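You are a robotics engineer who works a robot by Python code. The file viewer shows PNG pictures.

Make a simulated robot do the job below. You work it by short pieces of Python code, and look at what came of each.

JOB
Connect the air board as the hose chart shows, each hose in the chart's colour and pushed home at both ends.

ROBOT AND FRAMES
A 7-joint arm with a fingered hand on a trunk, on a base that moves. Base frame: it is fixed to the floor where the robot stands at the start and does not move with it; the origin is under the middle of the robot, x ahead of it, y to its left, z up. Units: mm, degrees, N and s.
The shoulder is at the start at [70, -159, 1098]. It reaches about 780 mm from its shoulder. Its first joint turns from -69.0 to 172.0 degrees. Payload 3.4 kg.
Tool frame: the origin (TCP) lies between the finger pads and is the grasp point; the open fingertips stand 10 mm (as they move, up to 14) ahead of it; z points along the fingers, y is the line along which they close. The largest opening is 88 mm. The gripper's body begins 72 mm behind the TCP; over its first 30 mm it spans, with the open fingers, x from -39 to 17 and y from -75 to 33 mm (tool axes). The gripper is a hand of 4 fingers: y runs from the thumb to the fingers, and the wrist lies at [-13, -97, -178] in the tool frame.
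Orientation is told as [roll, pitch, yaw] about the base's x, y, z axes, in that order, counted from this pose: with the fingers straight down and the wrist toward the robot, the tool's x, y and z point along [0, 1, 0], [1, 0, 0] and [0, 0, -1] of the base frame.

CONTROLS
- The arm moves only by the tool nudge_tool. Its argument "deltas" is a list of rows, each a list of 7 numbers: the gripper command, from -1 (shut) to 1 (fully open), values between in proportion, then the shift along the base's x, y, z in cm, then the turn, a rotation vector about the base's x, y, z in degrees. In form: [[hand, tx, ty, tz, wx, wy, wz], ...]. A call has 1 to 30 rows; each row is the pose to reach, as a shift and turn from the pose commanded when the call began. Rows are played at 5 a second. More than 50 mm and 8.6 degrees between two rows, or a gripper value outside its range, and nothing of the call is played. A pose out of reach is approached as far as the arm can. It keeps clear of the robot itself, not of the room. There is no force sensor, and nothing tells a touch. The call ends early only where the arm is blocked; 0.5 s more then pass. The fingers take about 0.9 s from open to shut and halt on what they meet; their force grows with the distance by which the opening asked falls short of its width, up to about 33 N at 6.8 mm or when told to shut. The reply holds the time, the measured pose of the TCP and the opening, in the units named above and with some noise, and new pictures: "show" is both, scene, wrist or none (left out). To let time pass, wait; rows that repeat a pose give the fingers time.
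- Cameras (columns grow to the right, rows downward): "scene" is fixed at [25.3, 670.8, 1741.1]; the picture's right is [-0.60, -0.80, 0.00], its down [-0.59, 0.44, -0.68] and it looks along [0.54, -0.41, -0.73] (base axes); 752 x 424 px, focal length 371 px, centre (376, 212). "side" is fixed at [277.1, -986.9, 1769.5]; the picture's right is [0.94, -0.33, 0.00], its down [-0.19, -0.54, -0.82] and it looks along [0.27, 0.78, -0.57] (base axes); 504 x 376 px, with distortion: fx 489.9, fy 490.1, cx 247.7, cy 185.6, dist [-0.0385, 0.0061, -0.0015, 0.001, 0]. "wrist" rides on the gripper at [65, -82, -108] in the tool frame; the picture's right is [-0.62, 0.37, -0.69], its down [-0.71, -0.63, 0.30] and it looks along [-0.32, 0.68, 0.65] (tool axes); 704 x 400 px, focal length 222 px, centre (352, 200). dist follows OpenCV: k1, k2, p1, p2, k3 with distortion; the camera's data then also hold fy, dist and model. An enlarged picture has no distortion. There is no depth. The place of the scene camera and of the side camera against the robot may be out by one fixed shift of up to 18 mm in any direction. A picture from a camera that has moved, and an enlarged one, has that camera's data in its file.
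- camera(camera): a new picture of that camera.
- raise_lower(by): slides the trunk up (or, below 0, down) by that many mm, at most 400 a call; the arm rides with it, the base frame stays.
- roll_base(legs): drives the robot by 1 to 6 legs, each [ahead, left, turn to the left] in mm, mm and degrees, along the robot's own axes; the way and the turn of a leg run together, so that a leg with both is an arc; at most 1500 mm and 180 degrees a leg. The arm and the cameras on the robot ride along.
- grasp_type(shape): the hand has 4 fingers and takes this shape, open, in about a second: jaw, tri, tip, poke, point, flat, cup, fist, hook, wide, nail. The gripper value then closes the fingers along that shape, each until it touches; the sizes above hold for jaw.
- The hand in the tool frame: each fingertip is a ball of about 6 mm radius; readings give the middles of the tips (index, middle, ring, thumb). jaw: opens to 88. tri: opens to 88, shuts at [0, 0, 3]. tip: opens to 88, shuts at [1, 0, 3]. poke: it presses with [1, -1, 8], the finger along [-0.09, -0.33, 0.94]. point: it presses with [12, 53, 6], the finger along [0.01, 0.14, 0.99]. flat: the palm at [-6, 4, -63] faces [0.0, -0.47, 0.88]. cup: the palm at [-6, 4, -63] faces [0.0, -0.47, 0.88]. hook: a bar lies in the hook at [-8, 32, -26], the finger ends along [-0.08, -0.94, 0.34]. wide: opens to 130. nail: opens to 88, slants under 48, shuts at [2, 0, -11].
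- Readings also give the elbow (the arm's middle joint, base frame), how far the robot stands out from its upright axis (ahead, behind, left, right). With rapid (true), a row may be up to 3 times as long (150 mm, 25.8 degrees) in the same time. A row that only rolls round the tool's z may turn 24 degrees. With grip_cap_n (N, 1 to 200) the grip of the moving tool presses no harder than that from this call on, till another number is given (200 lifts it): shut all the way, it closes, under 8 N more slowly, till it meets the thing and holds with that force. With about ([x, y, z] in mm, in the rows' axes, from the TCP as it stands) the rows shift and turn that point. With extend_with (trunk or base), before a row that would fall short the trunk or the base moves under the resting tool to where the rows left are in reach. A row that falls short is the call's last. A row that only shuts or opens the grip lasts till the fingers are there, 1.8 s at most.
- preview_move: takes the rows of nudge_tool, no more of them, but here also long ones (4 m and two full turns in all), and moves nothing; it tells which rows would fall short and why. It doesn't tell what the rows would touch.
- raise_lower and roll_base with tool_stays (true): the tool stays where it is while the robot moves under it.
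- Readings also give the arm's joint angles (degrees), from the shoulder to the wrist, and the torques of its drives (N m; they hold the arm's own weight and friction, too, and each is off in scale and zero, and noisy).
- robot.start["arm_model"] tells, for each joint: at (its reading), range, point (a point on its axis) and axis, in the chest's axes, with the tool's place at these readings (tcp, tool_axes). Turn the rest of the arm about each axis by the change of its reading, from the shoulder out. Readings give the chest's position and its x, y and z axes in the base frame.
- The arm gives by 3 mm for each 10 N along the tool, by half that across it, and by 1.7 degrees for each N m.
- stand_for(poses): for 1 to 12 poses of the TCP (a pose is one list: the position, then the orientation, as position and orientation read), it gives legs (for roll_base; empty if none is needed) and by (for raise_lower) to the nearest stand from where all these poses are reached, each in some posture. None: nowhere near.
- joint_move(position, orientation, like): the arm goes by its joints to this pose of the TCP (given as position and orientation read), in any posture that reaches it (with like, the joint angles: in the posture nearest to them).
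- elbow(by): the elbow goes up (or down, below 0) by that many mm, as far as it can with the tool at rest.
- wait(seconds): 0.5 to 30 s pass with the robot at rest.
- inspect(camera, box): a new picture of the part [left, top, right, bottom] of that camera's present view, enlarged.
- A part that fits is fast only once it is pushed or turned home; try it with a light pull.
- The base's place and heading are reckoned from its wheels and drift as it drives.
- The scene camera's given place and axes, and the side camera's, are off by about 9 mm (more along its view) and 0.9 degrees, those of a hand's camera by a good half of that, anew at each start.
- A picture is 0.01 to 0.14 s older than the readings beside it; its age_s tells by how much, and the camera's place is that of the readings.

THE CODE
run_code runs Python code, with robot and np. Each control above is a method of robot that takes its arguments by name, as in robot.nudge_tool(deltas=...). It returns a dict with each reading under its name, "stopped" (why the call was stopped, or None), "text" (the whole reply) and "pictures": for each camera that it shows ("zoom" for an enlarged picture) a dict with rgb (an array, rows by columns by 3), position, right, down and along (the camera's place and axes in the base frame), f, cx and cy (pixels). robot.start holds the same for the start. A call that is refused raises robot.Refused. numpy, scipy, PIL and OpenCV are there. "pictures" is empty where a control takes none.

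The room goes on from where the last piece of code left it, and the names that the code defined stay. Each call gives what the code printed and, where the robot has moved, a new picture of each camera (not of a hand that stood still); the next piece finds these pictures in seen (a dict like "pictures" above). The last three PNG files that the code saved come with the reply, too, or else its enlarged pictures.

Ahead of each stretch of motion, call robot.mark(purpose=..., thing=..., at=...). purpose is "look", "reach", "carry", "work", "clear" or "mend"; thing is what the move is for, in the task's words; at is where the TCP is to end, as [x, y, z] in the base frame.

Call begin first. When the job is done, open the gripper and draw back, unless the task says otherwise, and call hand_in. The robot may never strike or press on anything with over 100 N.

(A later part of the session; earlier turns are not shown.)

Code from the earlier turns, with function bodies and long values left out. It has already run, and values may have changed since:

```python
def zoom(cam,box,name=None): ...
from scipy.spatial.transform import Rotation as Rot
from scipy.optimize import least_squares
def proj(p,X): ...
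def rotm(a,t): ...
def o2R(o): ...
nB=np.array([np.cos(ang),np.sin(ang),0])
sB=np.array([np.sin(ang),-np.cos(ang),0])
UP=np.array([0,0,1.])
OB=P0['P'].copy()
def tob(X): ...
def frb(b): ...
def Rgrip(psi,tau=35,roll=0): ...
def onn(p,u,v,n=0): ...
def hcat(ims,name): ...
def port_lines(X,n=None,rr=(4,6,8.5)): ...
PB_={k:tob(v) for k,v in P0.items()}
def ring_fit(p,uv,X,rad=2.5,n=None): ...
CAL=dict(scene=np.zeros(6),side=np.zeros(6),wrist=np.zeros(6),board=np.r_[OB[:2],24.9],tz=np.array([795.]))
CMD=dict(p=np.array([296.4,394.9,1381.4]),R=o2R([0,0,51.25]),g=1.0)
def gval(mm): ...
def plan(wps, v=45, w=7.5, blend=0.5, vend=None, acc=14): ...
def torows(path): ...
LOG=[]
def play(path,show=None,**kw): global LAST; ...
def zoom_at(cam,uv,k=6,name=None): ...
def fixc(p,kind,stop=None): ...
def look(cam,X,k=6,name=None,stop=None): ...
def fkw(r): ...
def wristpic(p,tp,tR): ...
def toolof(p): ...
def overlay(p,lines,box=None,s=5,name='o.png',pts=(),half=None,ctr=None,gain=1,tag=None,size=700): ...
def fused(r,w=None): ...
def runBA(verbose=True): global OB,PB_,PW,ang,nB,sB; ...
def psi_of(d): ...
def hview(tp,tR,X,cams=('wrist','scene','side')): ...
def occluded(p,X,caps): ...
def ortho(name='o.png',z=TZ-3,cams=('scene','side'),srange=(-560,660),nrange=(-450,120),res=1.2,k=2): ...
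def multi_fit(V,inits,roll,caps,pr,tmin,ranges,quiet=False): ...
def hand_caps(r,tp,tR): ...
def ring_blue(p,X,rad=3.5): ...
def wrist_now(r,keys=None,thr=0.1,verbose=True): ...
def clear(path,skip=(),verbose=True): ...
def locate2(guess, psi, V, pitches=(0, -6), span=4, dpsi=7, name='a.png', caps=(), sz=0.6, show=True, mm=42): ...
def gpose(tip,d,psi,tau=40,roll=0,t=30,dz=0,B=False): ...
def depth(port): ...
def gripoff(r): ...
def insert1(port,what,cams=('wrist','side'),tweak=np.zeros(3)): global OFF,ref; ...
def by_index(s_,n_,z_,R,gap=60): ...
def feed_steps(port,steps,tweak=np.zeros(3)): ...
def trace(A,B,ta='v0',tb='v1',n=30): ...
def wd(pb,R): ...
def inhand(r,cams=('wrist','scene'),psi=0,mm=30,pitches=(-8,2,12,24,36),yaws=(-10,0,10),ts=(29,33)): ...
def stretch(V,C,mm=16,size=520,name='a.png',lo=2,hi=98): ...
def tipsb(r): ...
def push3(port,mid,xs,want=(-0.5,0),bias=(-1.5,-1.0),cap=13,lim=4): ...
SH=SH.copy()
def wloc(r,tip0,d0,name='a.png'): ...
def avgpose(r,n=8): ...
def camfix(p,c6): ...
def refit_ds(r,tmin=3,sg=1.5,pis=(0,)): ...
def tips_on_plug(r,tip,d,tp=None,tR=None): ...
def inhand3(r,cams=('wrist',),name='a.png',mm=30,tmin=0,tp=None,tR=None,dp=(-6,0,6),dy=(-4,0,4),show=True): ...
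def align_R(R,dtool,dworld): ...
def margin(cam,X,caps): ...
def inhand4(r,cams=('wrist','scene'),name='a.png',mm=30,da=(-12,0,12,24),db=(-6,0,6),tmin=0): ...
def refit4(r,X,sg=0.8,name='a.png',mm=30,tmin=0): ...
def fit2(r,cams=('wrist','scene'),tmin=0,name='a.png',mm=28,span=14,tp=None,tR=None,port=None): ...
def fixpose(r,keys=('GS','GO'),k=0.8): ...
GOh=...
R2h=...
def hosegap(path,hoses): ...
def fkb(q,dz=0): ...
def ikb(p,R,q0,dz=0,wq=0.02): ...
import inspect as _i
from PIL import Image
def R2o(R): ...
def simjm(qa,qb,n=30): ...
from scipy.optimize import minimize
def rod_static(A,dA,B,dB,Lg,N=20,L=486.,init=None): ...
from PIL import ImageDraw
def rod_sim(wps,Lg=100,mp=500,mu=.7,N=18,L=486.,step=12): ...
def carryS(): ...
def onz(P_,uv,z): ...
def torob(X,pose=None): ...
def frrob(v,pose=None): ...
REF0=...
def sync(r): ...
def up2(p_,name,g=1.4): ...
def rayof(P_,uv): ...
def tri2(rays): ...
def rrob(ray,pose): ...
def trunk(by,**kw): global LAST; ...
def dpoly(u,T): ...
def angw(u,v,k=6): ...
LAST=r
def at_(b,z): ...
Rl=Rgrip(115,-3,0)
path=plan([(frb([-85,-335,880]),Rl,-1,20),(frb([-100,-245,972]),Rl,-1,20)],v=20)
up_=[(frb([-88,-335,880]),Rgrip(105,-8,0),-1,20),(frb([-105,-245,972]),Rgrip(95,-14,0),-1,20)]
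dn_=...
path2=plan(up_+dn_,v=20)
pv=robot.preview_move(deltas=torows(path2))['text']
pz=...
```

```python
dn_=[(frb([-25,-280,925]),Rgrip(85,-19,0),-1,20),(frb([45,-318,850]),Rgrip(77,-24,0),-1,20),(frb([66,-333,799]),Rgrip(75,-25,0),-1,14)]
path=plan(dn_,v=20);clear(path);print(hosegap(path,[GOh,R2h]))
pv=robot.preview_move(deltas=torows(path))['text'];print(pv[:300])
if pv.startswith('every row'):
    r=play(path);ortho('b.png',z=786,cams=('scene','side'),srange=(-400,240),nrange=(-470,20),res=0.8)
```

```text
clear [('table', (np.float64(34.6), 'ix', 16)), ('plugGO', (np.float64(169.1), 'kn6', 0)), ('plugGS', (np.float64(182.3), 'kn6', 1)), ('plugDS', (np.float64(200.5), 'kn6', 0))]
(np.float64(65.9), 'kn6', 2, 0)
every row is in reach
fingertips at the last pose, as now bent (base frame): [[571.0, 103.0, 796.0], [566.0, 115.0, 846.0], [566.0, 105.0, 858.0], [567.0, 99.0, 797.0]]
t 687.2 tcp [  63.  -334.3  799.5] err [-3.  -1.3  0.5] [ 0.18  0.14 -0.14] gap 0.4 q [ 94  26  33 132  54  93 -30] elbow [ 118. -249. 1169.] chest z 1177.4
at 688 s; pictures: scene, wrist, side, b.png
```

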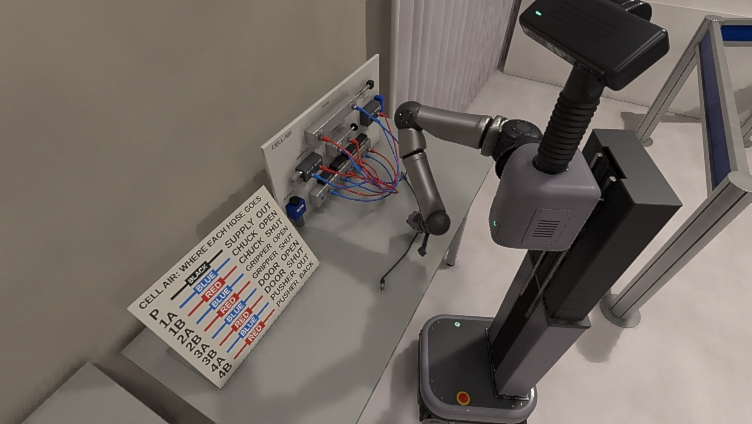

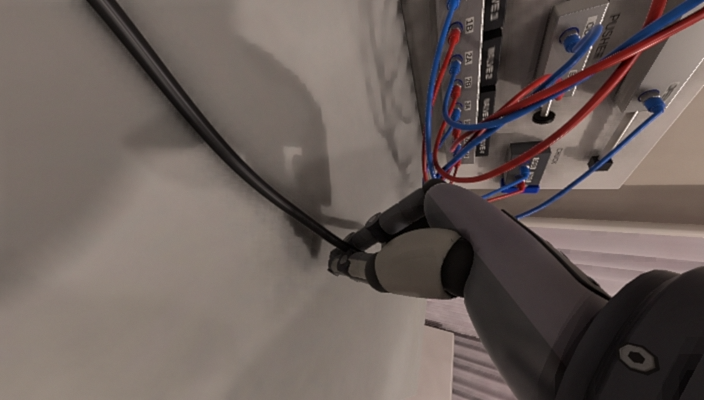

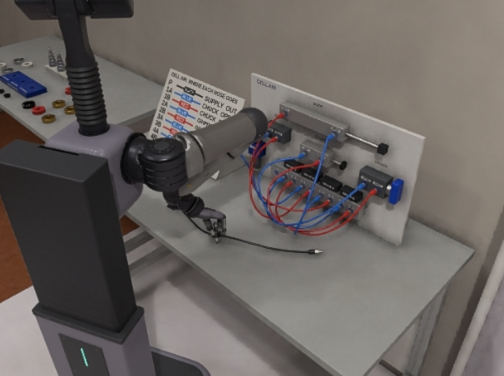

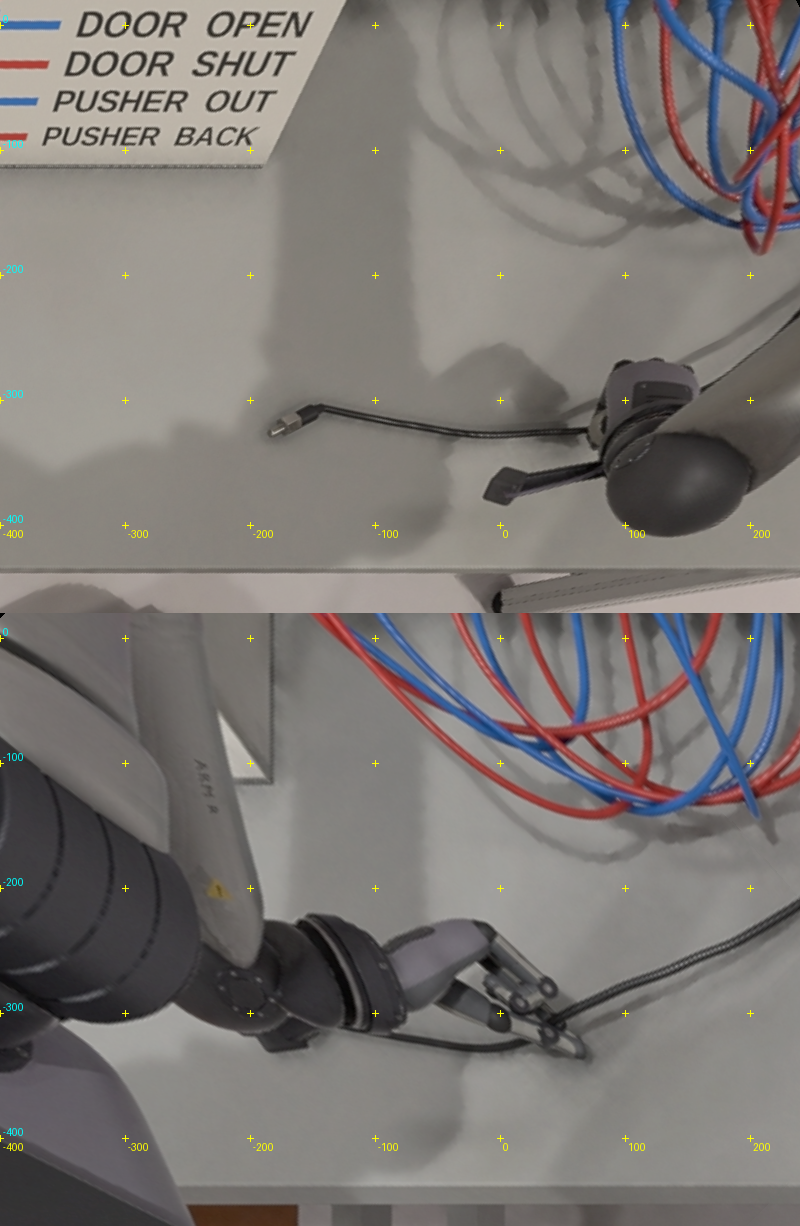

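```python
ortho('b.png',z=786,cams=('scene','side'),srange=(-300,500),nrange=(-470,20),res=0.8)
now=dict(deck=zoom('scene',[410,305,545,424]),col=zoom('side',[20,290,220,376]))
for k_,nm in (('deck','a.png'),('col','c.png')):
    a=REF0[k_]['rgb'].astype(float).mean(2);b=now[k_]['rgb'].astype(float).mean(2)
    Image.fromarray(np.clip(np.dstack([a,b,b])*2,0,255).astype(np.uint8)).resize((a.shape[1]*2,a.shape[0]*2),Image.LANCZOS).save(nm)
print(REF0['read']['robot x, y, heading'],LAST['robot x, y, heading'],REF0['read']['chest position'],LAST['chest position'],REF0['read']['chest axes'],LAST['chest axes'])
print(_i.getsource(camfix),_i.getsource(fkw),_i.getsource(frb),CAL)
```

```text
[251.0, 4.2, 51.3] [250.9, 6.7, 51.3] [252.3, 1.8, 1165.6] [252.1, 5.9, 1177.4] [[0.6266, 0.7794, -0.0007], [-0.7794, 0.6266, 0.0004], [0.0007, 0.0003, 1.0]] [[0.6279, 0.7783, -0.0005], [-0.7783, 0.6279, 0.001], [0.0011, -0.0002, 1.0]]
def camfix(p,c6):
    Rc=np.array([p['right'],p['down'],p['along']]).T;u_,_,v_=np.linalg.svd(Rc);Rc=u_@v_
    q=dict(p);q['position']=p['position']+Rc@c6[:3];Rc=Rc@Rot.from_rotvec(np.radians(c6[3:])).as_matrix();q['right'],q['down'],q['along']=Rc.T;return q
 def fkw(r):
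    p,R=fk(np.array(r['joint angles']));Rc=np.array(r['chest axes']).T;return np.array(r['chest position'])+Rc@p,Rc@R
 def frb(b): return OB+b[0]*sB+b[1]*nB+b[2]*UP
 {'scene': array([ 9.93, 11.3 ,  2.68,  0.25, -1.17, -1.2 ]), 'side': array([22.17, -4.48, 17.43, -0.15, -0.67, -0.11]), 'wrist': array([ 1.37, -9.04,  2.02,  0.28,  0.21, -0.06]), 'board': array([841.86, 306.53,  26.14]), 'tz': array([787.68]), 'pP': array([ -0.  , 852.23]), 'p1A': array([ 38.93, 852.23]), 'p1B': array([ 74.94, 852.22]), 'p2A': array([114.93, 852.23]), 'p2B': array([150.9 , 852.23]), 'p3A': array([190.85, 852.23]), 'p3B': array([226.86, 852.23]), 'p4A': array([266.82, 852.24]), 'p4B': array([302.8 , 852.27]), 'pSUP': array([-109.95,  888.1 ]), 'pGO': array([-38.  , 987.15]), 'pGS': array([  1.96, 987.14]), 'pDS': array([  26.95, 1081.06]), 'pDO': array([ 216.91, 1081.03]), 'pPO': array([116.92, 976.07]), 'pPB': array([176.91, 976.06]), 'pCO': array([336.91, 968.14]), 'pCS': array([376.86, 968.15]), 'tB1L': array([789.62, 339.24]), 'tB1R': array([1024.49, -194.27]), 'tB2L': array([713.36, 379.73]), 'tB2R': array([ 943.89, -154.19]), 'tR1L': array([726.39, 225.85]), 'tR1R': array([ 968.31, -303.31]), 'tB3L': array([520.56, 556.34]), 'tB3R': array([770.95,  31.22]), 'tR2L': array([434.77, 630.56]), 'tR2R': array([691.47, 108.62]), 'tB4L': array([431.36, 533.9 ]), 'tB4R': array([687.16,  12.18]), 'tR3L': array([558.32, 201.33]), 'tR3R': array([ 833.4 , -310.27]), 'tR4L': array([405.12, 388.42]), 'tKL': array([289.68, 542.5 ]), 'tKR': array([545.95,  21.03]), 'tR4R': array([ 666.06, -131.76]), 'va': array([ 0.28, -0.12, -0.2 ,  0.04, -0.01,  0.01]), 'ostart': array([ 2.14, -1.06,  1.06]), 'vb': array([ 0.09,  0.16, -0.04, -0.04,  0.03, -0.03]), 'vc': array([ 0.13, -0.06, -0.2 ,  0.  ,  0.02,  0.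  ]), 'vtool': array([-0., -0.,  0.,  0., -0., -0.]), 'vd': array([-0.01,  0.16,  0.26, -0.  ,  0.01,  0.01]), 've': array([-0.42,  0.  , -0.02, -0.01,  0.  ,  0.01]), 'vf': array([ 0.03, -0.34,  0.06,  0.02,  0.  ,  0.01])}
at 688 s; pictures: b.png, a.png, c.png
```

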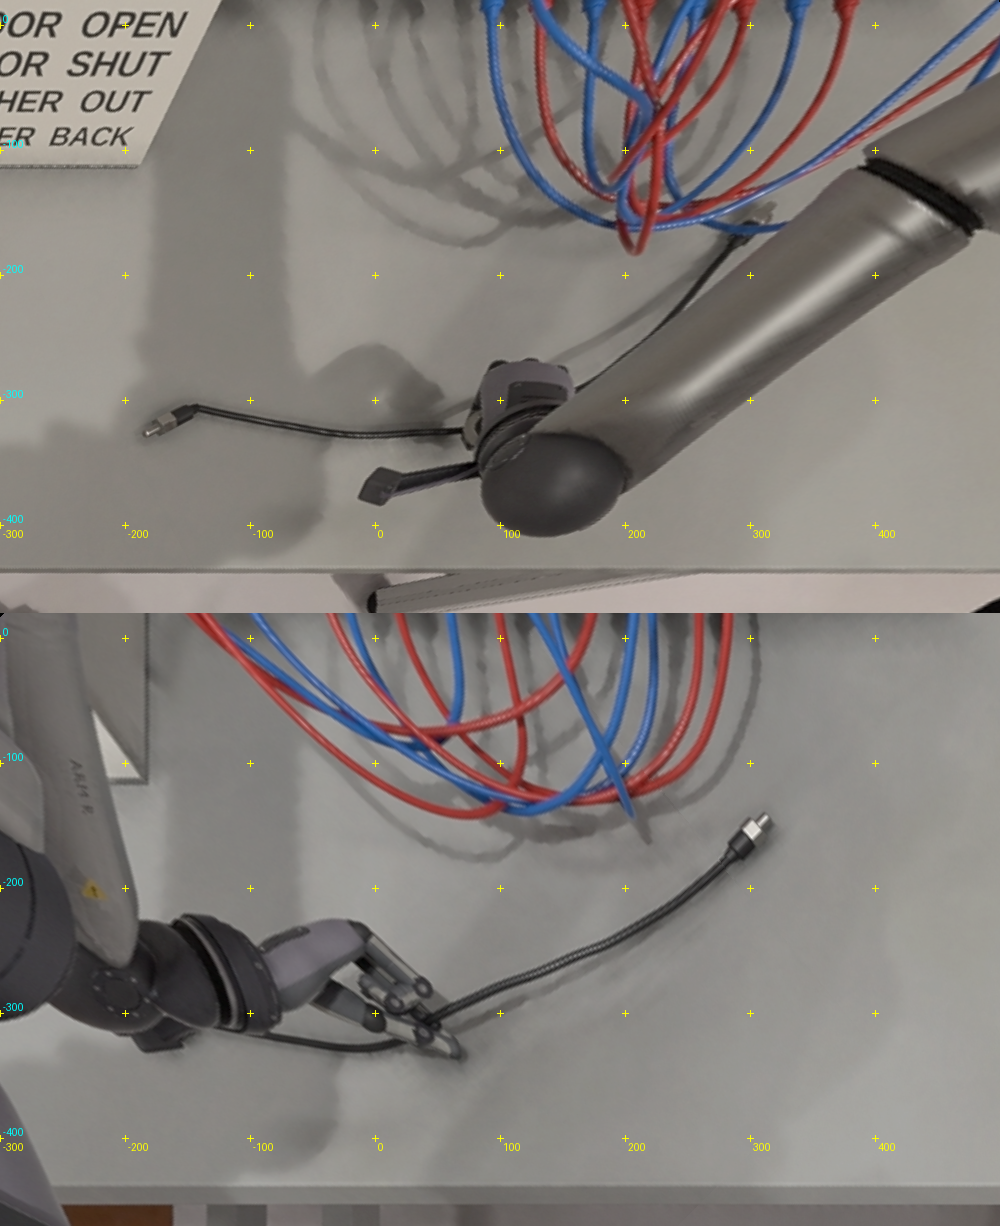

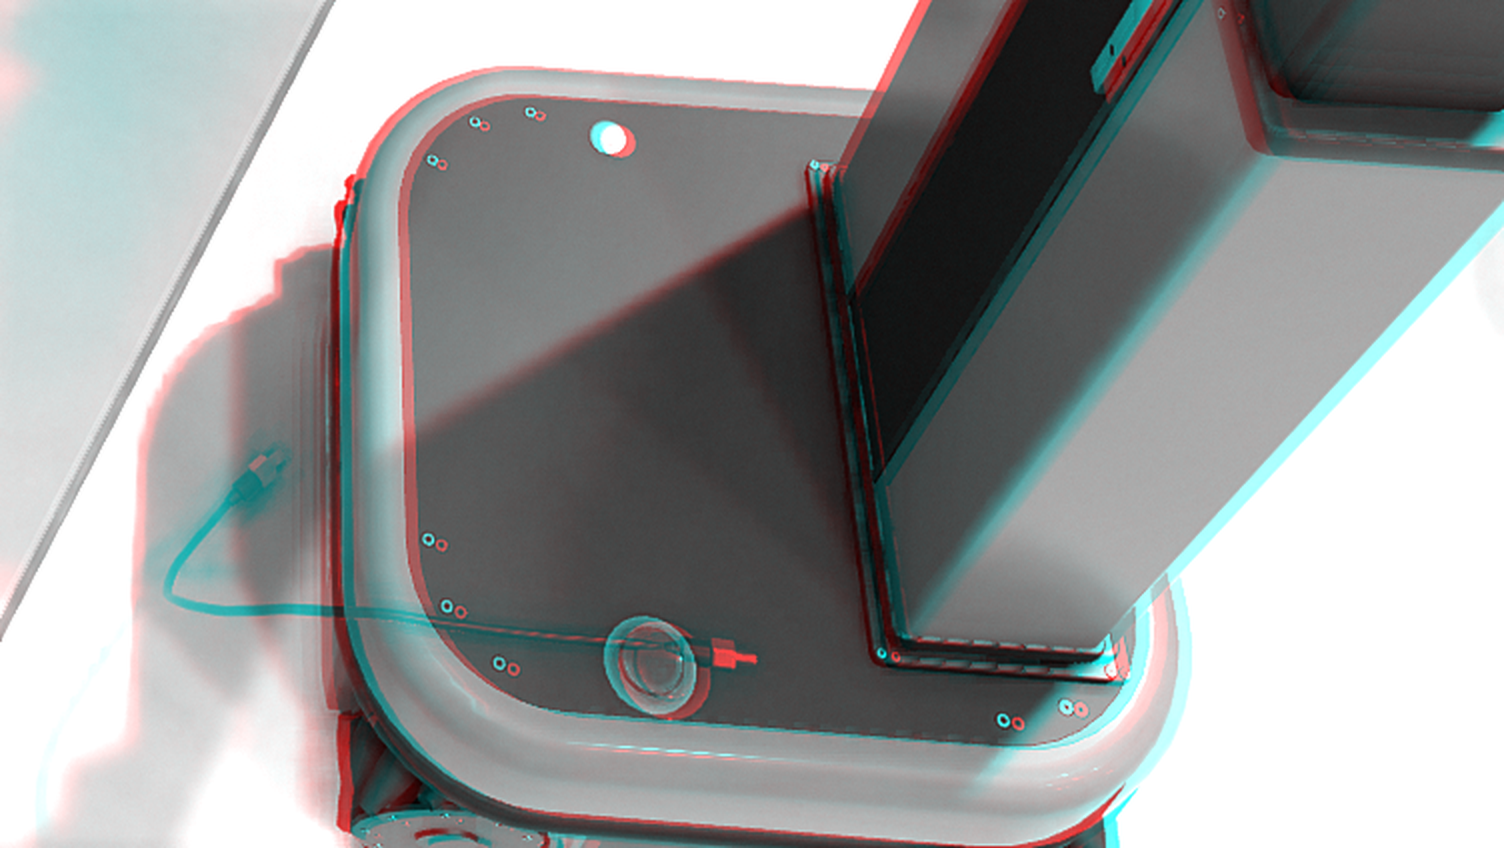

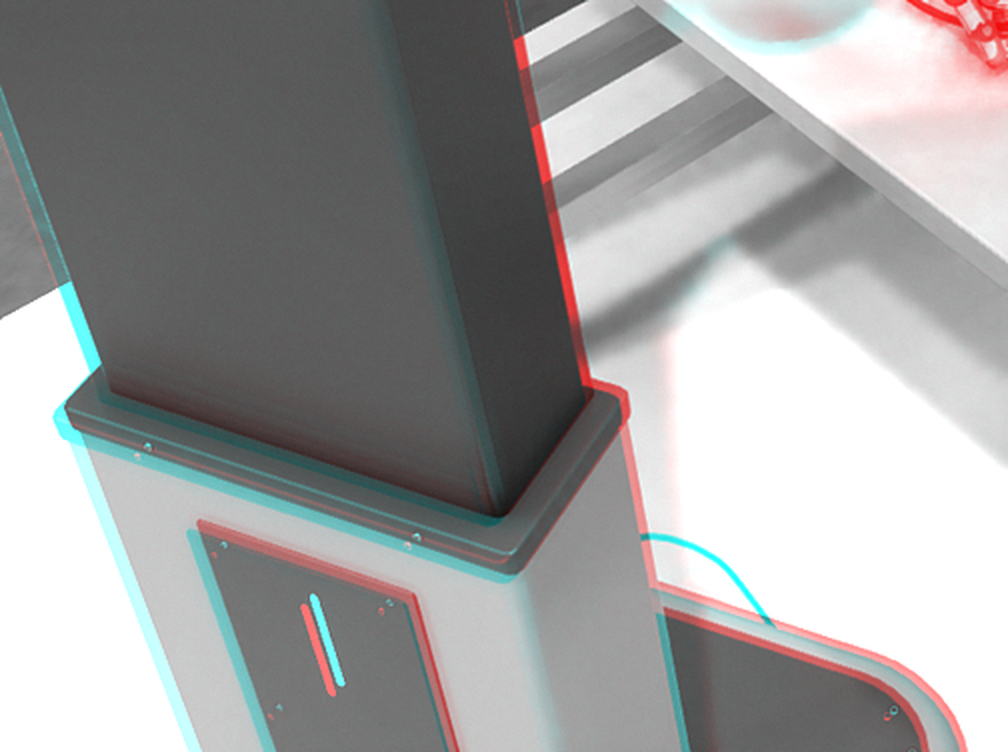

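```python
Dz0=fixc(REF0['deck'],'scene');Dz1=fixc(now['deck'],'scene')
def cen(p_,u,rad=4):
    g_=p_['rgb'].astype(float).mean(2);u=np.array(u,float)
    for _ in range(4):
        x0,y0=int(round(u[0]-.5)),int(round(u[1]-.5));w_=g_[y0-rad:y0+rad+1,x0-rad:x0+rad+1];w_=np.maximum(w_-np.median(w_)-3,0);Y_,X_=np.mgrid[y0-rad:y0+rad+1,x0-rad:x0+rad+1];u=np.array([(w_*X_).sum(),(w_*Y_).sum()])/w_.sum()+.5
    return u
pr_=[((442,164),(433,160)),((485,126),(475,122)),((540,116),(531,112)),((441,545),(428,539)),((513,669),(499,663)),((1018,723),(1003,720)),((1080,709),(1066,707))]
A0=np.array([onz(Dz0,cen(Dz0,np.array(a)/2),263)[:2] for a,b in pr_]);A1=np.array([onz(Dz1,cen(Dz1,np.array(b)/2),263)[:2] for a,b in pr_])
c0=np.array([252.,2.]);rot2=lambda a:np.array([[np.cos(a),-np.sin(a)],[np.sin(a),np.cos(a)]])
s_=least_squares(lambda x:((A0-c0)@rot2(x[2]).T+c0+x[:2]-A1).ravel(),np.zeros(3));print(s_.x[:2],np.degrees(s_.x[2]),np.round(s_.fun,2))
def stand(rs):
    return np.mean([x['chest position'][:2] for x in rs],0),np.mean([np.degrees(np.arctan2(x['chest axes'][0][1]-x['chest axes'][1][0],x['chest axes'][0][0]+x['chest axes'][1][1])) for x in rs]),np.std([x['chest position'][:2] for x in rs],0),np.mean([x['robot x, y, heading'] for x in rs],0),len(rs)
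oldL=[x[1] for x in LOG if 480<x[1]['clock']<600];newL=[x[1] for x in LOG if x[1]['clock']>662]
print(stand(oldL),stand(newL))
for x in newL: print(x['chest position'],x['chest axes'][0],x['robot x, y, heading'])
```

```text
[5.12 3.97] -0.345645732301496 [ 0.01  0.2   0.37  0.06 -0.25 -0.15  0.08 -0.1   0.01  0.05 -0.09 -0.05 -0.13 -0.01]
(array([252.73,   0.62]), np.float64(51.19983043241809), array([1.25, 1.09]), array([251.  ,   4.22,  51.3 ]), 43) (array([252.75,   6.88]), np.float64(51.10485721618404), array([0.62, 0.65]), array([250.9,   6.7,  51.3]), 4)
[253.7, 6.8, 1178.5] [0.6279, 0.7783, -0.0008] [250.9, 6.7, 51.3]
[252.3, 7.1, 1171.4] [0.6279, 0.7783, -0.0005] [250.9, 6.7, 51.3]
[252.9, 7.7, 1172.2] [0.6279, 0.7783, -0.0006] [250.9, 6.7, 51.3]
[252.1, 5.9, 1177.4] [0.6279, 0.7783, -0.0005] [250.9, 6.7, 51.3]
at 688 s; pictures: none, as the robot has not moved
```

```python
TWR=np.eye(3);TWt=np.zeros(3);_fixc0=fixc
def fixc(p,kind,stop=None):
    q=_fixc0(p,kind,stop)
    if kind!='wrist':
        q=dict(q);q['position']=TWR@q['position']+TWt
        for k in('right','down','along'): q[k]=TWR@q[k]
    return q
def shift_world(dxy,deg,about):
    global TWR,TWt,OB,sB,nB,SH
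    Q=rotm(UP,np.radians(deg));c_=np.array([about[0],about[1],0.]);t_=c_+np.array([dxy[0],dxy[1],0.])-Q@c_
    TWR=Q@TWR;TWt=Q@TWt+t_;OB=Q@OB+t_;sB=Q@sB;nB=Q@nB
    for k in PW: PW[k]=Q@PW[k]+t_
    print('P now',PW['P'],tob(PW['P']),tob(PW['SUP']))
print(type(PW),PW['P'],OB)
shift_world((-5.10,2.29),0.251,(257.85,4.59))
Cc=np.array(LAST['chest position']);Rc=np.array(LAST['chest axes']).T;SH=fkb(LAST['joint angles'])[2][1];print(tob(SH))
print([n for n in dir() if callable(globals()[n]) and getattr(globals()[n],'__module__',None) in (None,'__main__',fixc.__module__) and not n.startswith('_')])
```

```text
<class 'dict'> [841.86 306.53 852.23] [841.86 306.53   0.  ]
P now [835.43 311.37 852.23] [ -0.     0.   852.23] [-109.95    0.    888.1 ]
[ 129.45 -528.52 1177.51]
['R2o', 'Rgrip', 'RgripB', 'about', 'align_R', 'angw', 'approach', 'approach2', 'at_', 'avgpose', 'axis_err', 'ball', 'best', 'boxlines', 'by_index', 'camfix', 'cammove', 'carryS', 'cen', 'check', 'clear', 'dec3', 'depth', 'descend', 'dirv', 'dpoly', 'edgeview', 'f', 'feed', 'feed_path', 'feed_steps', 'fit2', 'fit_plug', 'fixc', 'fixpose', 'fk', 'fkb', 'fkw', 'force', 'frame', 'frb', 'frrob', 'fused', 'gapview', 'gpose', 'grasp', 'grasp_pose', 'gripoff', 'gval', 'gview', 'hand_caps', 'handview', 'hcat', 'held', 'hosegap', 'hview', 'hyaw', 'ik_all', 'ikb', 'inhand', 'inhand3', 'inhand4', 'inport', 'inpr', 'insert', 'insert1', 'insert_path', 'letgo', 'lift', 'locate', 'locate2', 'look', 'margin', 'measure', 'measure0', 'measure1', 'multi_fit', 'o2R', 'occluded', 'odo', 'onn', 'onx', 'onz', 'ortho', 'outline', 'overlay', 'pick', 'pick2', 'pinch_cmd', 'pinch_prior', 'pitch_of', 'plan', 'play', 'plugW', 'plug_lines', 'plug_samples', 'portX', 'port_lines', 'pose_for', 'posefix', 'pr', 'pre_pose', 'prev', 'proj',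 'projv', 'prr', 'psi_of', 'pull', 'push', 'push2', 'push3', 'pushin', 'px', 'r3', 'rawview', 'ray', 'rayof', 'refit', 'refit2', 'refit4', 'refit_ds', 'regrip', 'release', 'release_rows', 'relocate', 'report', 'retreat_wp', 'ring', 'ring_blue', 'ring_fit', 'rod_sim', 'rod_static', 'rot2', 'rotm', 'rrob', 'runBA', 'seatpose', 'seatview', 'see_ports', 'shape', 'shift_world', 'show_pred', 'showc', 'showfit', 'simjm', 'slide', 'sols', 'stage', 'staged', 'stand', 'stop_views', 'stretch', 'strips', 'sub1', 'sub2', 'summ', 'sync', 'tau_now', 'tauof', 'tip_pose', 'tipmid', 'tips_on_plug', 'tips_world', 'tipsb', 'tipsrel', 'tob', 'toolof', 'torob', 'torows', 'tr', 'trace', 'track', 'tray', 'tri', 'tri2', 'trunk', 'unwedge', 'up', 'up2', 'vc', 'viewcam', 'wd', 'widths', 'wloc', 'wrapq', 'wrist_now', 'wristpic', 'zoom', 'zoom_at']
at 688 s; pictures: none, as the robot has not moved
```

```python
def rod_sim2(X0,wps,Lg=100,mp=160,mup=.5,muh=.2,N=16,L=486.,step=14):
    h=L/N;X0=np.array(X0,float);c_=np.r_[0,np.cumsum(np.linalg.norm(np.diff(X0[:-1],axis=0),axis=1))];u=np.linspace(0,c_[-1],N+1)
    X=np.c_[np.interp(u,c_,X0[:-1,0]),np.interp(u,c_,X0[:-1,1]),np.full(N+1,787.)];e_=np.r_[X0[-1]-X0[-2],0];e_/=np.linalg.norm(e_)
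    X=np.vstack([X,X[-1]+16*e_,X[-1]+32*e_]);l0=np.r_[[h]*N,16,16];m=np.r_[[h]*N,h/2+mp*.1,mp*.4,mp*.5];kb=Lg**3/h*np.r_[[1]*(N-1),1,30];Nf=m.copy();mu=np.r_[[muh]*N,mup,mup,mup]
    out=[];cur=X[0].copy()
    for w_ in wps:
        w_=np.array(w_,float);n_=int(np.linalg.norm(w_-cur)/step)+1
        for v_ in np.linspace(0,1,n_+1)[1:]:
            A=cur*(1-v_)+w_*v_;Xp=X.copy()
            for it in range(2):
                sup=(X[:,1]>-434.5)&(X[:,2]>778)
                def E(x):
                    Y=np.vstack([A,x.reshape(-1,3)]);D=np.diff(Y,axis=0);l=np.linalg.norm(D,axis=1);T=D/l[:,None]
                    K=np.diff(T,axis=0);pen=np.minimum(Y[:,2]-787,0)*sup;dx=(Y-Xp)[:,:2];rr=np.sqrt((dx**2).sum(1)+.05**2)
                    e=.5*(kb*(K**2).sum(1)).sum()+(m*(Y[:,2]-787)).sum()+.5*200*((l-l0)**2).sum()+.5*100*(pen**2).sum()+(mu*Nf*rr).sum()
                    gT=np.zeros_like(T);gT[1:]+=kb[:,None]*K;gT[:-1]-=kb[:,None]*K;gD=(gT-T*(gT*T).sum(1)[:,None])/l[:,None]+200*(l-l0)[:,None]*T
                    G=np.zeros_like(Y);G[1:]+=gD;G[:-1]-=gD;G[:,2]+=m+100*pen;G[:,:2]+=(mu*Nf/rr)[:,None]*dx
                    return e,G[1:].ravel()
                s_=minimize(E,X[1:].ravel(),jac=True,method='L-BFGS-B',options=dict(maxiter=1500,maxfun=3000,ftol=1e-12));X=np.vstack([A,s_.x.reshape(-1,3)]);Nf=-100*np.minimum(X[:,2]-787,0)*sup
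            out.append(X.copy())
        cur=w_
    return out
X0=[(-145,-305),(-40,-328),(60,-328),(150,-280),(220,-232),(283,-178),(315,-143)]
cands={'direct':[(-145,-305,820),(-125,-170,885),(-110,-60,889),(-110,-36,889)],
'far':[(-150,-310,810),(-425,-375,830),(-330,-230,885),(-140,-140,895),(-110,-36,889)],
'mid':[(-150,-310,810),(-350,-385,830),(-280,-230,885),(-130,-140,895),(-110,-36,889)]}
im=Image.new('RGB',(1500,1140),'white');dr=ImageDraw.Draw(im)
for i_,(nm,wp_) in enumerate(cands.items()):
    for j_,(Lg,mup,muh) in enumerate(((100,.6,.5),(105,.45,.15),(115,.3,.1))):
        o_=rod_sim2(X0,wp_,Lg,160,mup,muh);e_=o_[-1][-1]-o_[-1][-2];print(nm,Lg,mup,muh,'sleeve',np.round(o_[-1][-2]),'psi %.0f'%np.degrees(np.arctan2(-e_[0],e_[1])),'min n',round(min(x[:,1].min() for x in o_)))
        tr=lambda x:(i_*500+(x[0]+450)*.6,j_*380+(-x[1])*.6+40)
        dr.line([tr((-450,-434.5)),tr((350,-434.5))],fill='red')
        for x in o_[::6]: dr.line([tr(y) for y in x],fill='gray')
        dr.line([tr(y) for y in o_[-1]],fill='black',width=3);dr.line([tr(y) for y in GOh],fill='blue');dr.line([tr(y) for y in R2h],fill='red')
im.save('a.png');print(np.round(GOh[::max(1,len(GOh)//10),:3]).tolist(),np.round(R2h[::max(1,len(R2h)//10),:3]).tolist())
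```

```text
direct 100 0.6 0.5 sleeve [ 294. -166.  786.] psi -59 min n -330
direct 105 0.45 0.15 sleeve [ 295. -166.  786.] psi -69 min n -329
direct 115 0.3 0.1 sleeve [ 308. -172.  786.] psi -78 min n -328
far 100 0.6 0.5 sleeve [  73. -249.  786.] psi -54 min n -375
far 105 0.45 0.15 sleeve [  91. -244.  786.] psi -56 min n -375
far 115 0.3 0.1 sleeve [ 210. -301.  786.] psi -91 min n -375
mid 100 0.6 0.5 sleeve [ 140. -233.  786.] psi -58 min n -385
mid 105 0.45 0.15 sleeve [ 146. -228.  786.] psi -55 min n -385
mid 115 0.3 0.1 sleeve [ 235. -265.  786.] psi -84 min n -385
[[-37.0, -36.0, 985.0], [-41.0, -54.0, 986.0], [-46.0, -74.0, 988.0], [-51.0, -94.0, 992.0], [-55.0, -114.0, 998.0], [-52.0, -130.0, 1002.0], [-46.0, -144.0, 1005.0], [-37.0, -155.0, 1007.0], [-25.0, -164.0, 1007.0], [-10.0, -171.0, 1006.0], [16.0, -174.0, 991.0], [43.0, -176.0, 972.0], [63.0, -180.0, 947.0], [78.0, -183.0, 919.0]] [[29.0, -63.0, 1073.0], [30.0, -80.0, 1064.0], [31.0, -97.0, 1053.0], [33.0, -113.0, 1040.0], [35.0, -128.0, 1026.0], [38.0, -142.0, 1012.0], [42.0, -157.0, 995.0], [47.0, -170.0, 977.0], [55.0, -181.0, 953.0], [70.0, -184.0, 917.0]]
at 688 s; pictures: a.png
```

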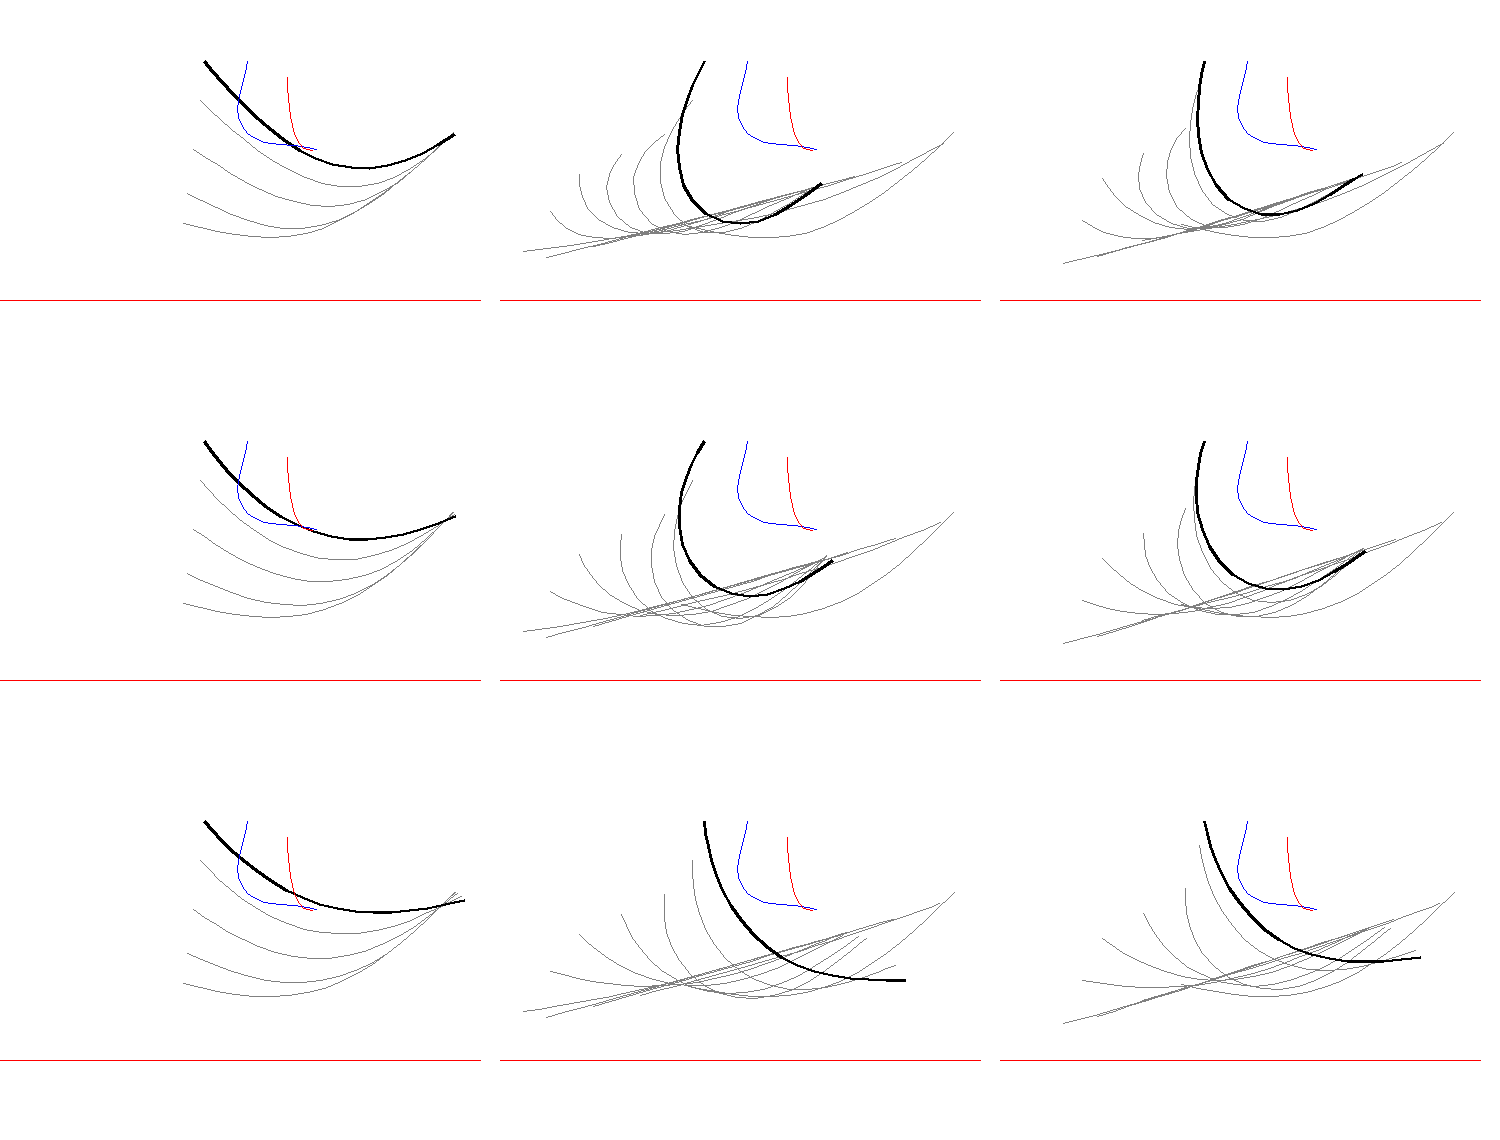

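```python
V_=[look('scene',frb([-168,-318,787]),6)]
tipA,dA=locate2(frb([-185,-327,787]),120,V_,pitches=(0,-4),name='a.png');psiA=psi_of(dA);print(tob(tipA),psiA)
gA,RA=gpose(tipA,dA,psiA,34,-2.5,32.5,-1.5)
c_=CMD['p'].copy()
path=plan([(c_+2*UP,CMD['R'],gval(26),6),(c_+55*UP-15*sB,CMD['R'],gval(26),25),(gA+55*UP+30*sB,RA,gval(24),36),(gA+32*UP,RA,gval(24),20)],v=36,w=7);print(len(path));clear(path)
pv=robot.preview_move(deltas=torows(path))['text'];print(pv[:200])
```

```text
plug tip [-185.8  -327.67  787.98] yaw 117.2 pitch 0.5 roll 0 inliers [48] of [61]
plug tip [-187.77 -328.67  786.08] yaw 117.2 pitch -6.1 roll -1 inliers [48] of [56]
[-185.8  -327.67  787.98] 117.18697723805029
18
clear [('table', (np.float64(35.0), 'ix', 0)), ('chart', (np.float64(175.6), 'kn6', 17)), ('plugGO', (np.float64(227.1), 'palm2', 14)), ('plug1A', (np.float64(231.2), 'ix2', 0))]
every row is in reach
fingertips at the last pose, as now bent (base frame): [[485.0, 315.0, 820.0], [512.0, 291.0, 857.0], [522.0, 280.0, 854.0], [484.0, 311.0, 817.0]]
at 688 s; pictures: scene, wrist, side, a.png
```

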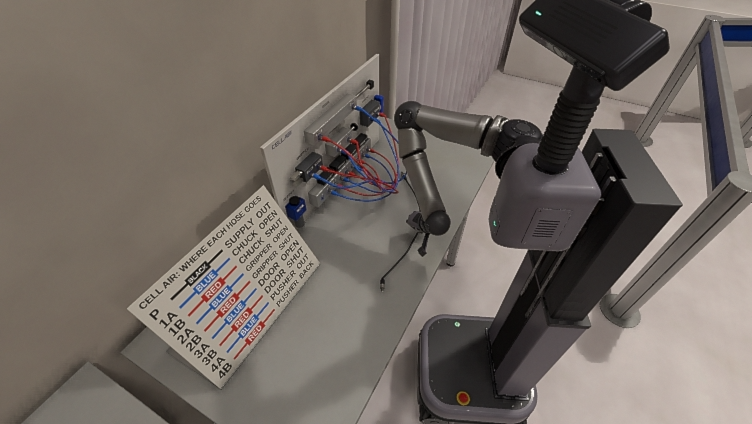

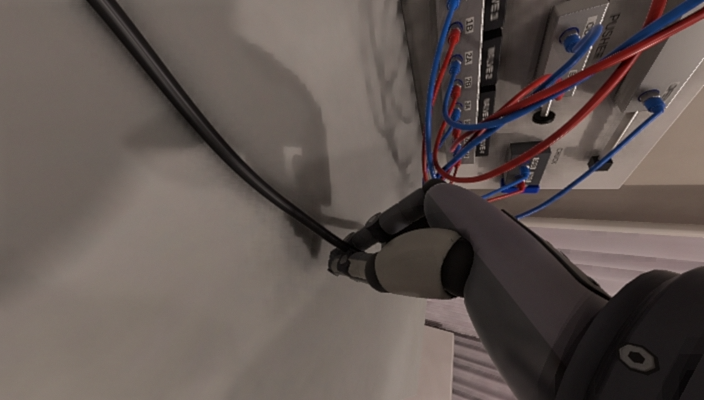

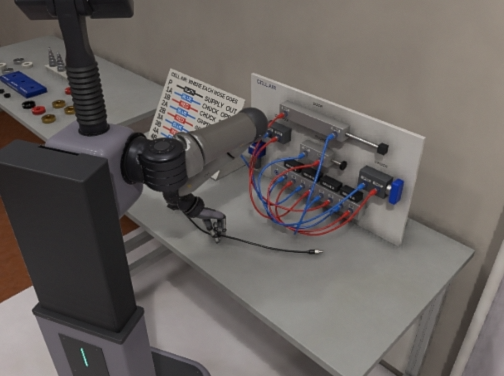

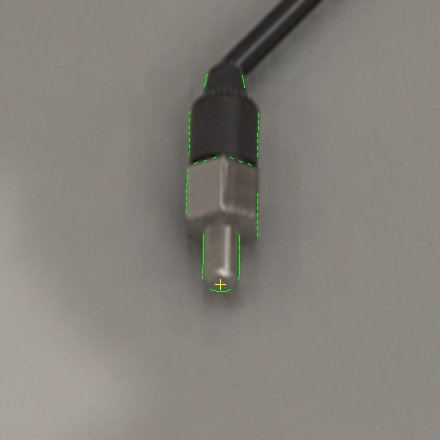

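```python
robot.mark(purpose='reach',thing='black hose, left plug',at=gA.tolist())
c_=CMD['p'].copy();g_old=CMD['g'];CMD['g']=gval(26)
path=[(c_,CMD['R'],gval(26))]+plan([(c_+55*UP-15*sB,CMD['R'],gval(26),25),(gA+55*UP+30*sB,RA,gval(24),36),(gA+30*UP,RA,gval(24),20)],v=36,w=7)
r=play(path);ortho('b.png',z=786,cams=('scene','side'),srange=(-300,500),nrange=(-470,20),res=0.9)
t1,d1=wloc(r,tipA,dA);print(tob(t1),psi_of(d1))
```

```text
t 692.3 tcp [-155.38 -311.31  817.6 ] err [-0.3  -0.45 -0.54] [ 0.02 -0.14  0.02] gap 24.9 q [ 89  40  40 125 -14  46 -25] elbow [ 187. -256. 1149.] chest z 1175.2
plug tip [-184.4  -330.06  787.41] yaw 122.3 pitch -0.7 roll 61 inliers [50] of [51]
plug tip [-183.29 -329.48  787.68] yaw 122.5 pitch -0.2 roll 2 inliers [48] of [55]
wrist - fixed cams [ 1.4  -2.39 -0.57] tool est - cmd [-0.99 -0.3  -0.44]
[-184.4  -330.06  787.41] 122.3081432514783
at 692 s; pictures: scene, wrist, side, b.png, a.png
```

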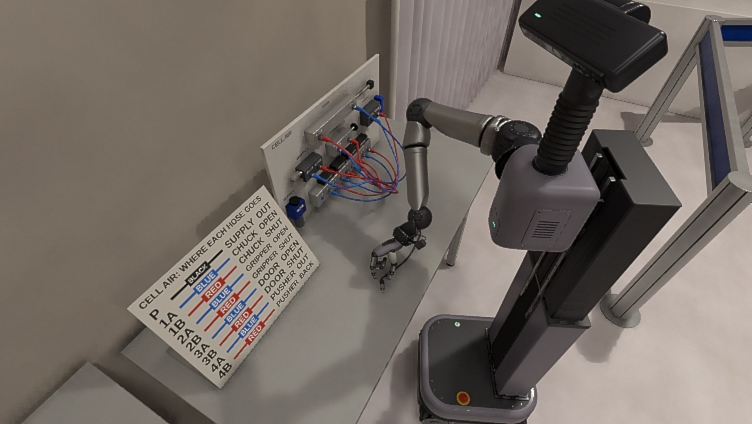

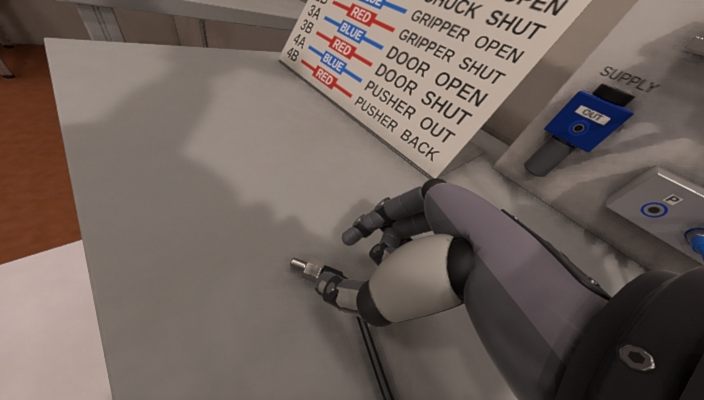

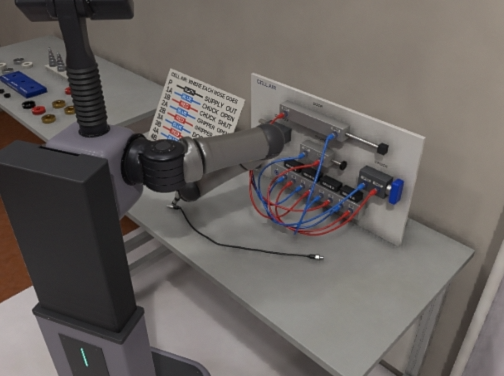

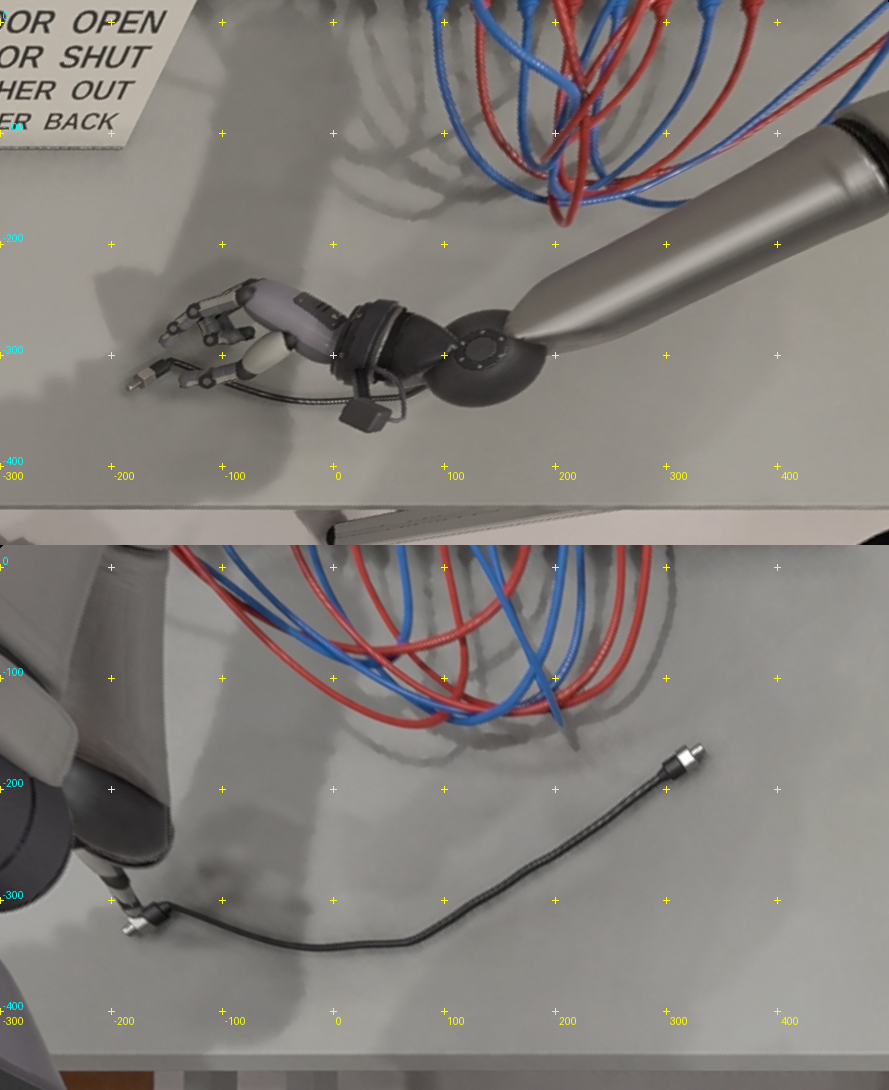

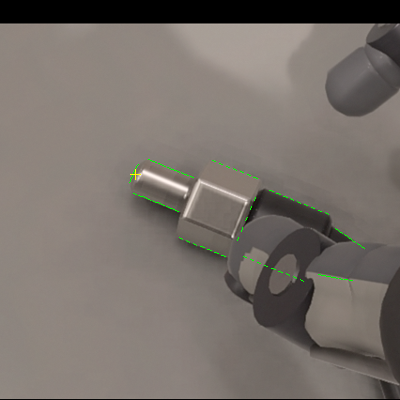

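```python
POBS=[]
def portobs(r,keys=('P','SUP'),store=True):
    w0=robot.camera(camera='wrist')['pictures']['wrist'];tp,tR=fused(r,w0);w=fixc(wristpic(w0,tp,tR),'wrist');caps=hand_caps(r,tp,tR);ims=[]
    for k in keys:
        uv=proj(w,PW[k])
        if not(15<uv[0]<689 and 15<uv[1]<385) or occluded(w,PW[k],caps): print(k,'hidden');continue
        p=fixc(wristpic(zoom_at('wrist',uv,5),tp,tR),'wrist');u1,sc_=ring_fit(p,proj(p,PW[k]),PW[k],3.5);u2,sc2=ring_blue(p,PW[k])
        print(k,'fit %.2f'%sc_,tob(onn(p,*u1))-PB_[k],'blue %.2f'%sc2,tob(onn(p,*u2))-PB_[k],'view',np.round([(PW[k]-p['position'])@v for v in(sB,nB,UP)]))
        if store: POBS.append((k,rayof(p,u1 if k=='SUP' else u2)))
        ims.append(overlay(p,port_lines(PW[k],rr=(9,4.5)),name=None,ctr=PW[k],half=22*p['f']/((PW[k]-p['position'])@p['along']),gain=1.4,size=420))
    if ims: hcat(ims,'b.png')
portobs(r)
tp_,tR_=wrist_now(r);V_=hview(tp_,tR_,t1-20*d1,('wrist','scene','side'))
t2,d2=locate2(t1,psi_of(d1),V_,pitches=(0,),span=1.5,dpsi=2,caps=hand_caps(r,tp_,tR_),name='a.png',mm=34)
```

```text
P fit 0.80 [ 2.17  0.   -0.33] blue 0.55 [ 2.16 -0.   -0.33] view [115. 381. -93.]
SUP fit 0.62 [ 2.11  0.   -0.1 ] blue 0.08 [1.66 0.   1.91] view [  5. 381. -57.]
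ports [('P', 0.54)] corr [-0.11  0.95 -0.05] res 0.2
plug tip [-185.42 -329.42  785.41] yaw 120.3 pitch -4.7 roll 9 inliers [50, 30, 37] of [59, 42, 48]
plug tip [-185.13 -329.33  785.43] yaw 121.1 pitch -3.6 roll 8 inliers [50, 36, 29] of [56, 46, 45]
at 692 s; pictures: b.png, a.png
```

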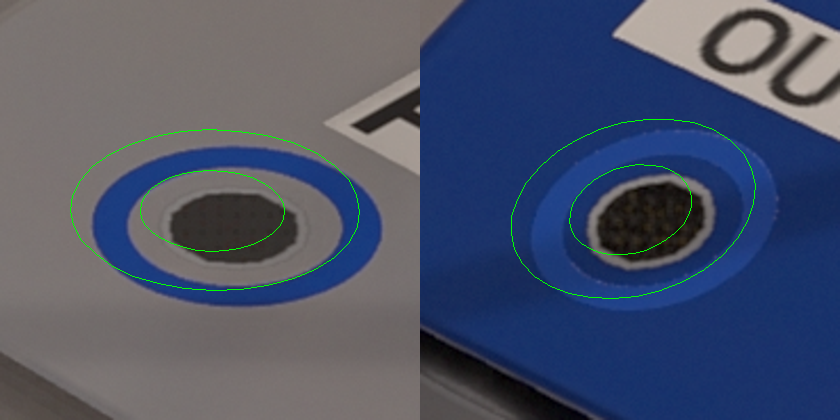

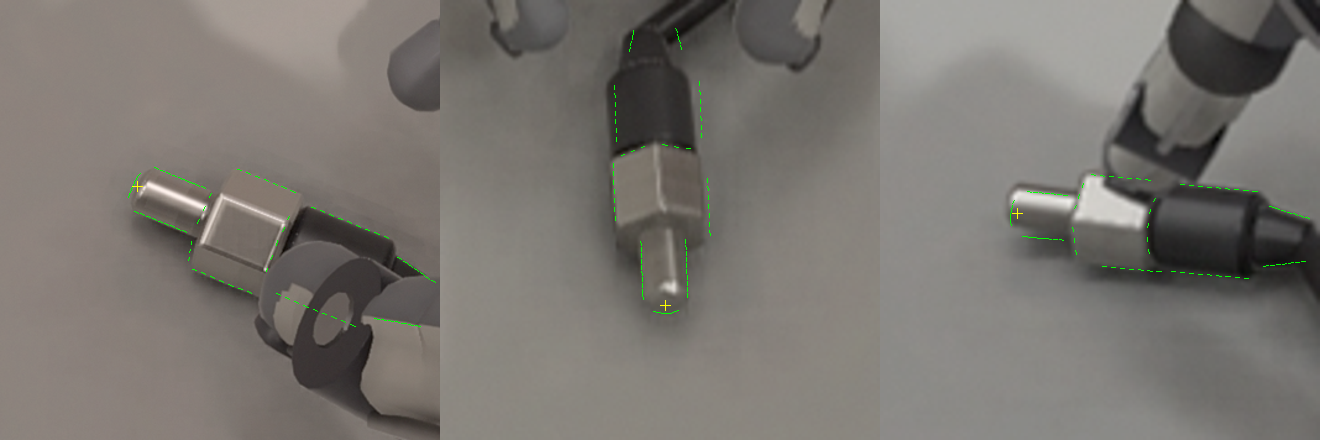

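```python
def toolavg(r,n=8):
    ps=[];Rs=[]
    for _ in range(n):
        a,b=toolof(robot.camera(camera='wrist')['pictures']['wrist']);ps.append(a);Rs.append(b)
    ps=np.array(ps);Rm=Rot.from_matrix(np.array(Rs));print('spread',ps.std(0),np.degrees((Rm*Rm.mean().inv()).as_rotvec()).std(0))
    return ps.mean(0),Rm.mean().as_matrix()
tpa,tRa=toolavg(r);print(tob(tpa)-tob(r['position']),tob(tpa)-tob(fkw(r)[0]),tob(tpa)-tob(CMD['p']),np.degrees(Rot.from_matrix(tRa@o2R(r['orientation']).T).as_rotvec()),np.degrees(Rot.from_matrix(tRa@fkw(r)[1].T).as_rotvec()),np.degrees(Rot.from_matrix(tRa@CMD['R'].T).as_rotvec()))
tp_,tR_=fused(r,robot.camera(camera='wrist')['pictures']['wrist'])
V_=hview(tp_,tR_,t1-20*d1,('wrist','scene','side'));caps=hand_caps(r,tp_,tR_)
tf,df=locate2(t2,psi_of(d2),V_[1:],pitches=(0,),span=1.5,dpsi=2,caps=caps,name='a.png',mm=34)
z0=(tf-22*df)[2];pr_=lambda t,d:np.array([((t-22*d)[2]-z0)/0.03,(d[2]-df[2])/0.01])
tw,dw,_=multi_fit(V_[:1],[(tf+a*np.cross(df,UP)+b*df,df) for a in(-2,0,2) for b in(-1.5,0,1.5)],None,caps,pr_,0,(1.8,1.0,.6))
print('wrist-fixed at centre',tob(tw-22*dw)-tob(tf-22*df),psi_of(dw),psi_of(df))
```

```text
spread [0. 0. 0.] [0. 0. 0.]
[-0.2   0.15 -1.15] [-0.92  1.46 -2.32] [-0.49 -0.3  -1.68] [-0.03  0.07  0.04] [ 0.08  0.05 -0.01] [-0.   -0.07  0.06]
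plug tip [-186.13 -330.09  787.55] yaw 122.8 pitch 0.2 roll 58 inliers [54, 48] of [64, 57]
plug tip [-186.01 -329.97  787.4 ] yaw 122.7 pitch 0.1 roll 58 inliers [54, 45] of [63, 56]
plug tip [-184.53 -331.25  787.51] yaw 122.7 pitch 0.1 roll 2 inliers [50] of [53]
plug tip [-183.61 -330.52  787.31] yaw 122.4 pitch -0.4 roll 1 inliers [48] of [52]
wrist-fixed at centre [ 1.62 -1.19  0.  ] 122.70879535539558 122.82296148336123
at 692 s; pictures: a.png
```

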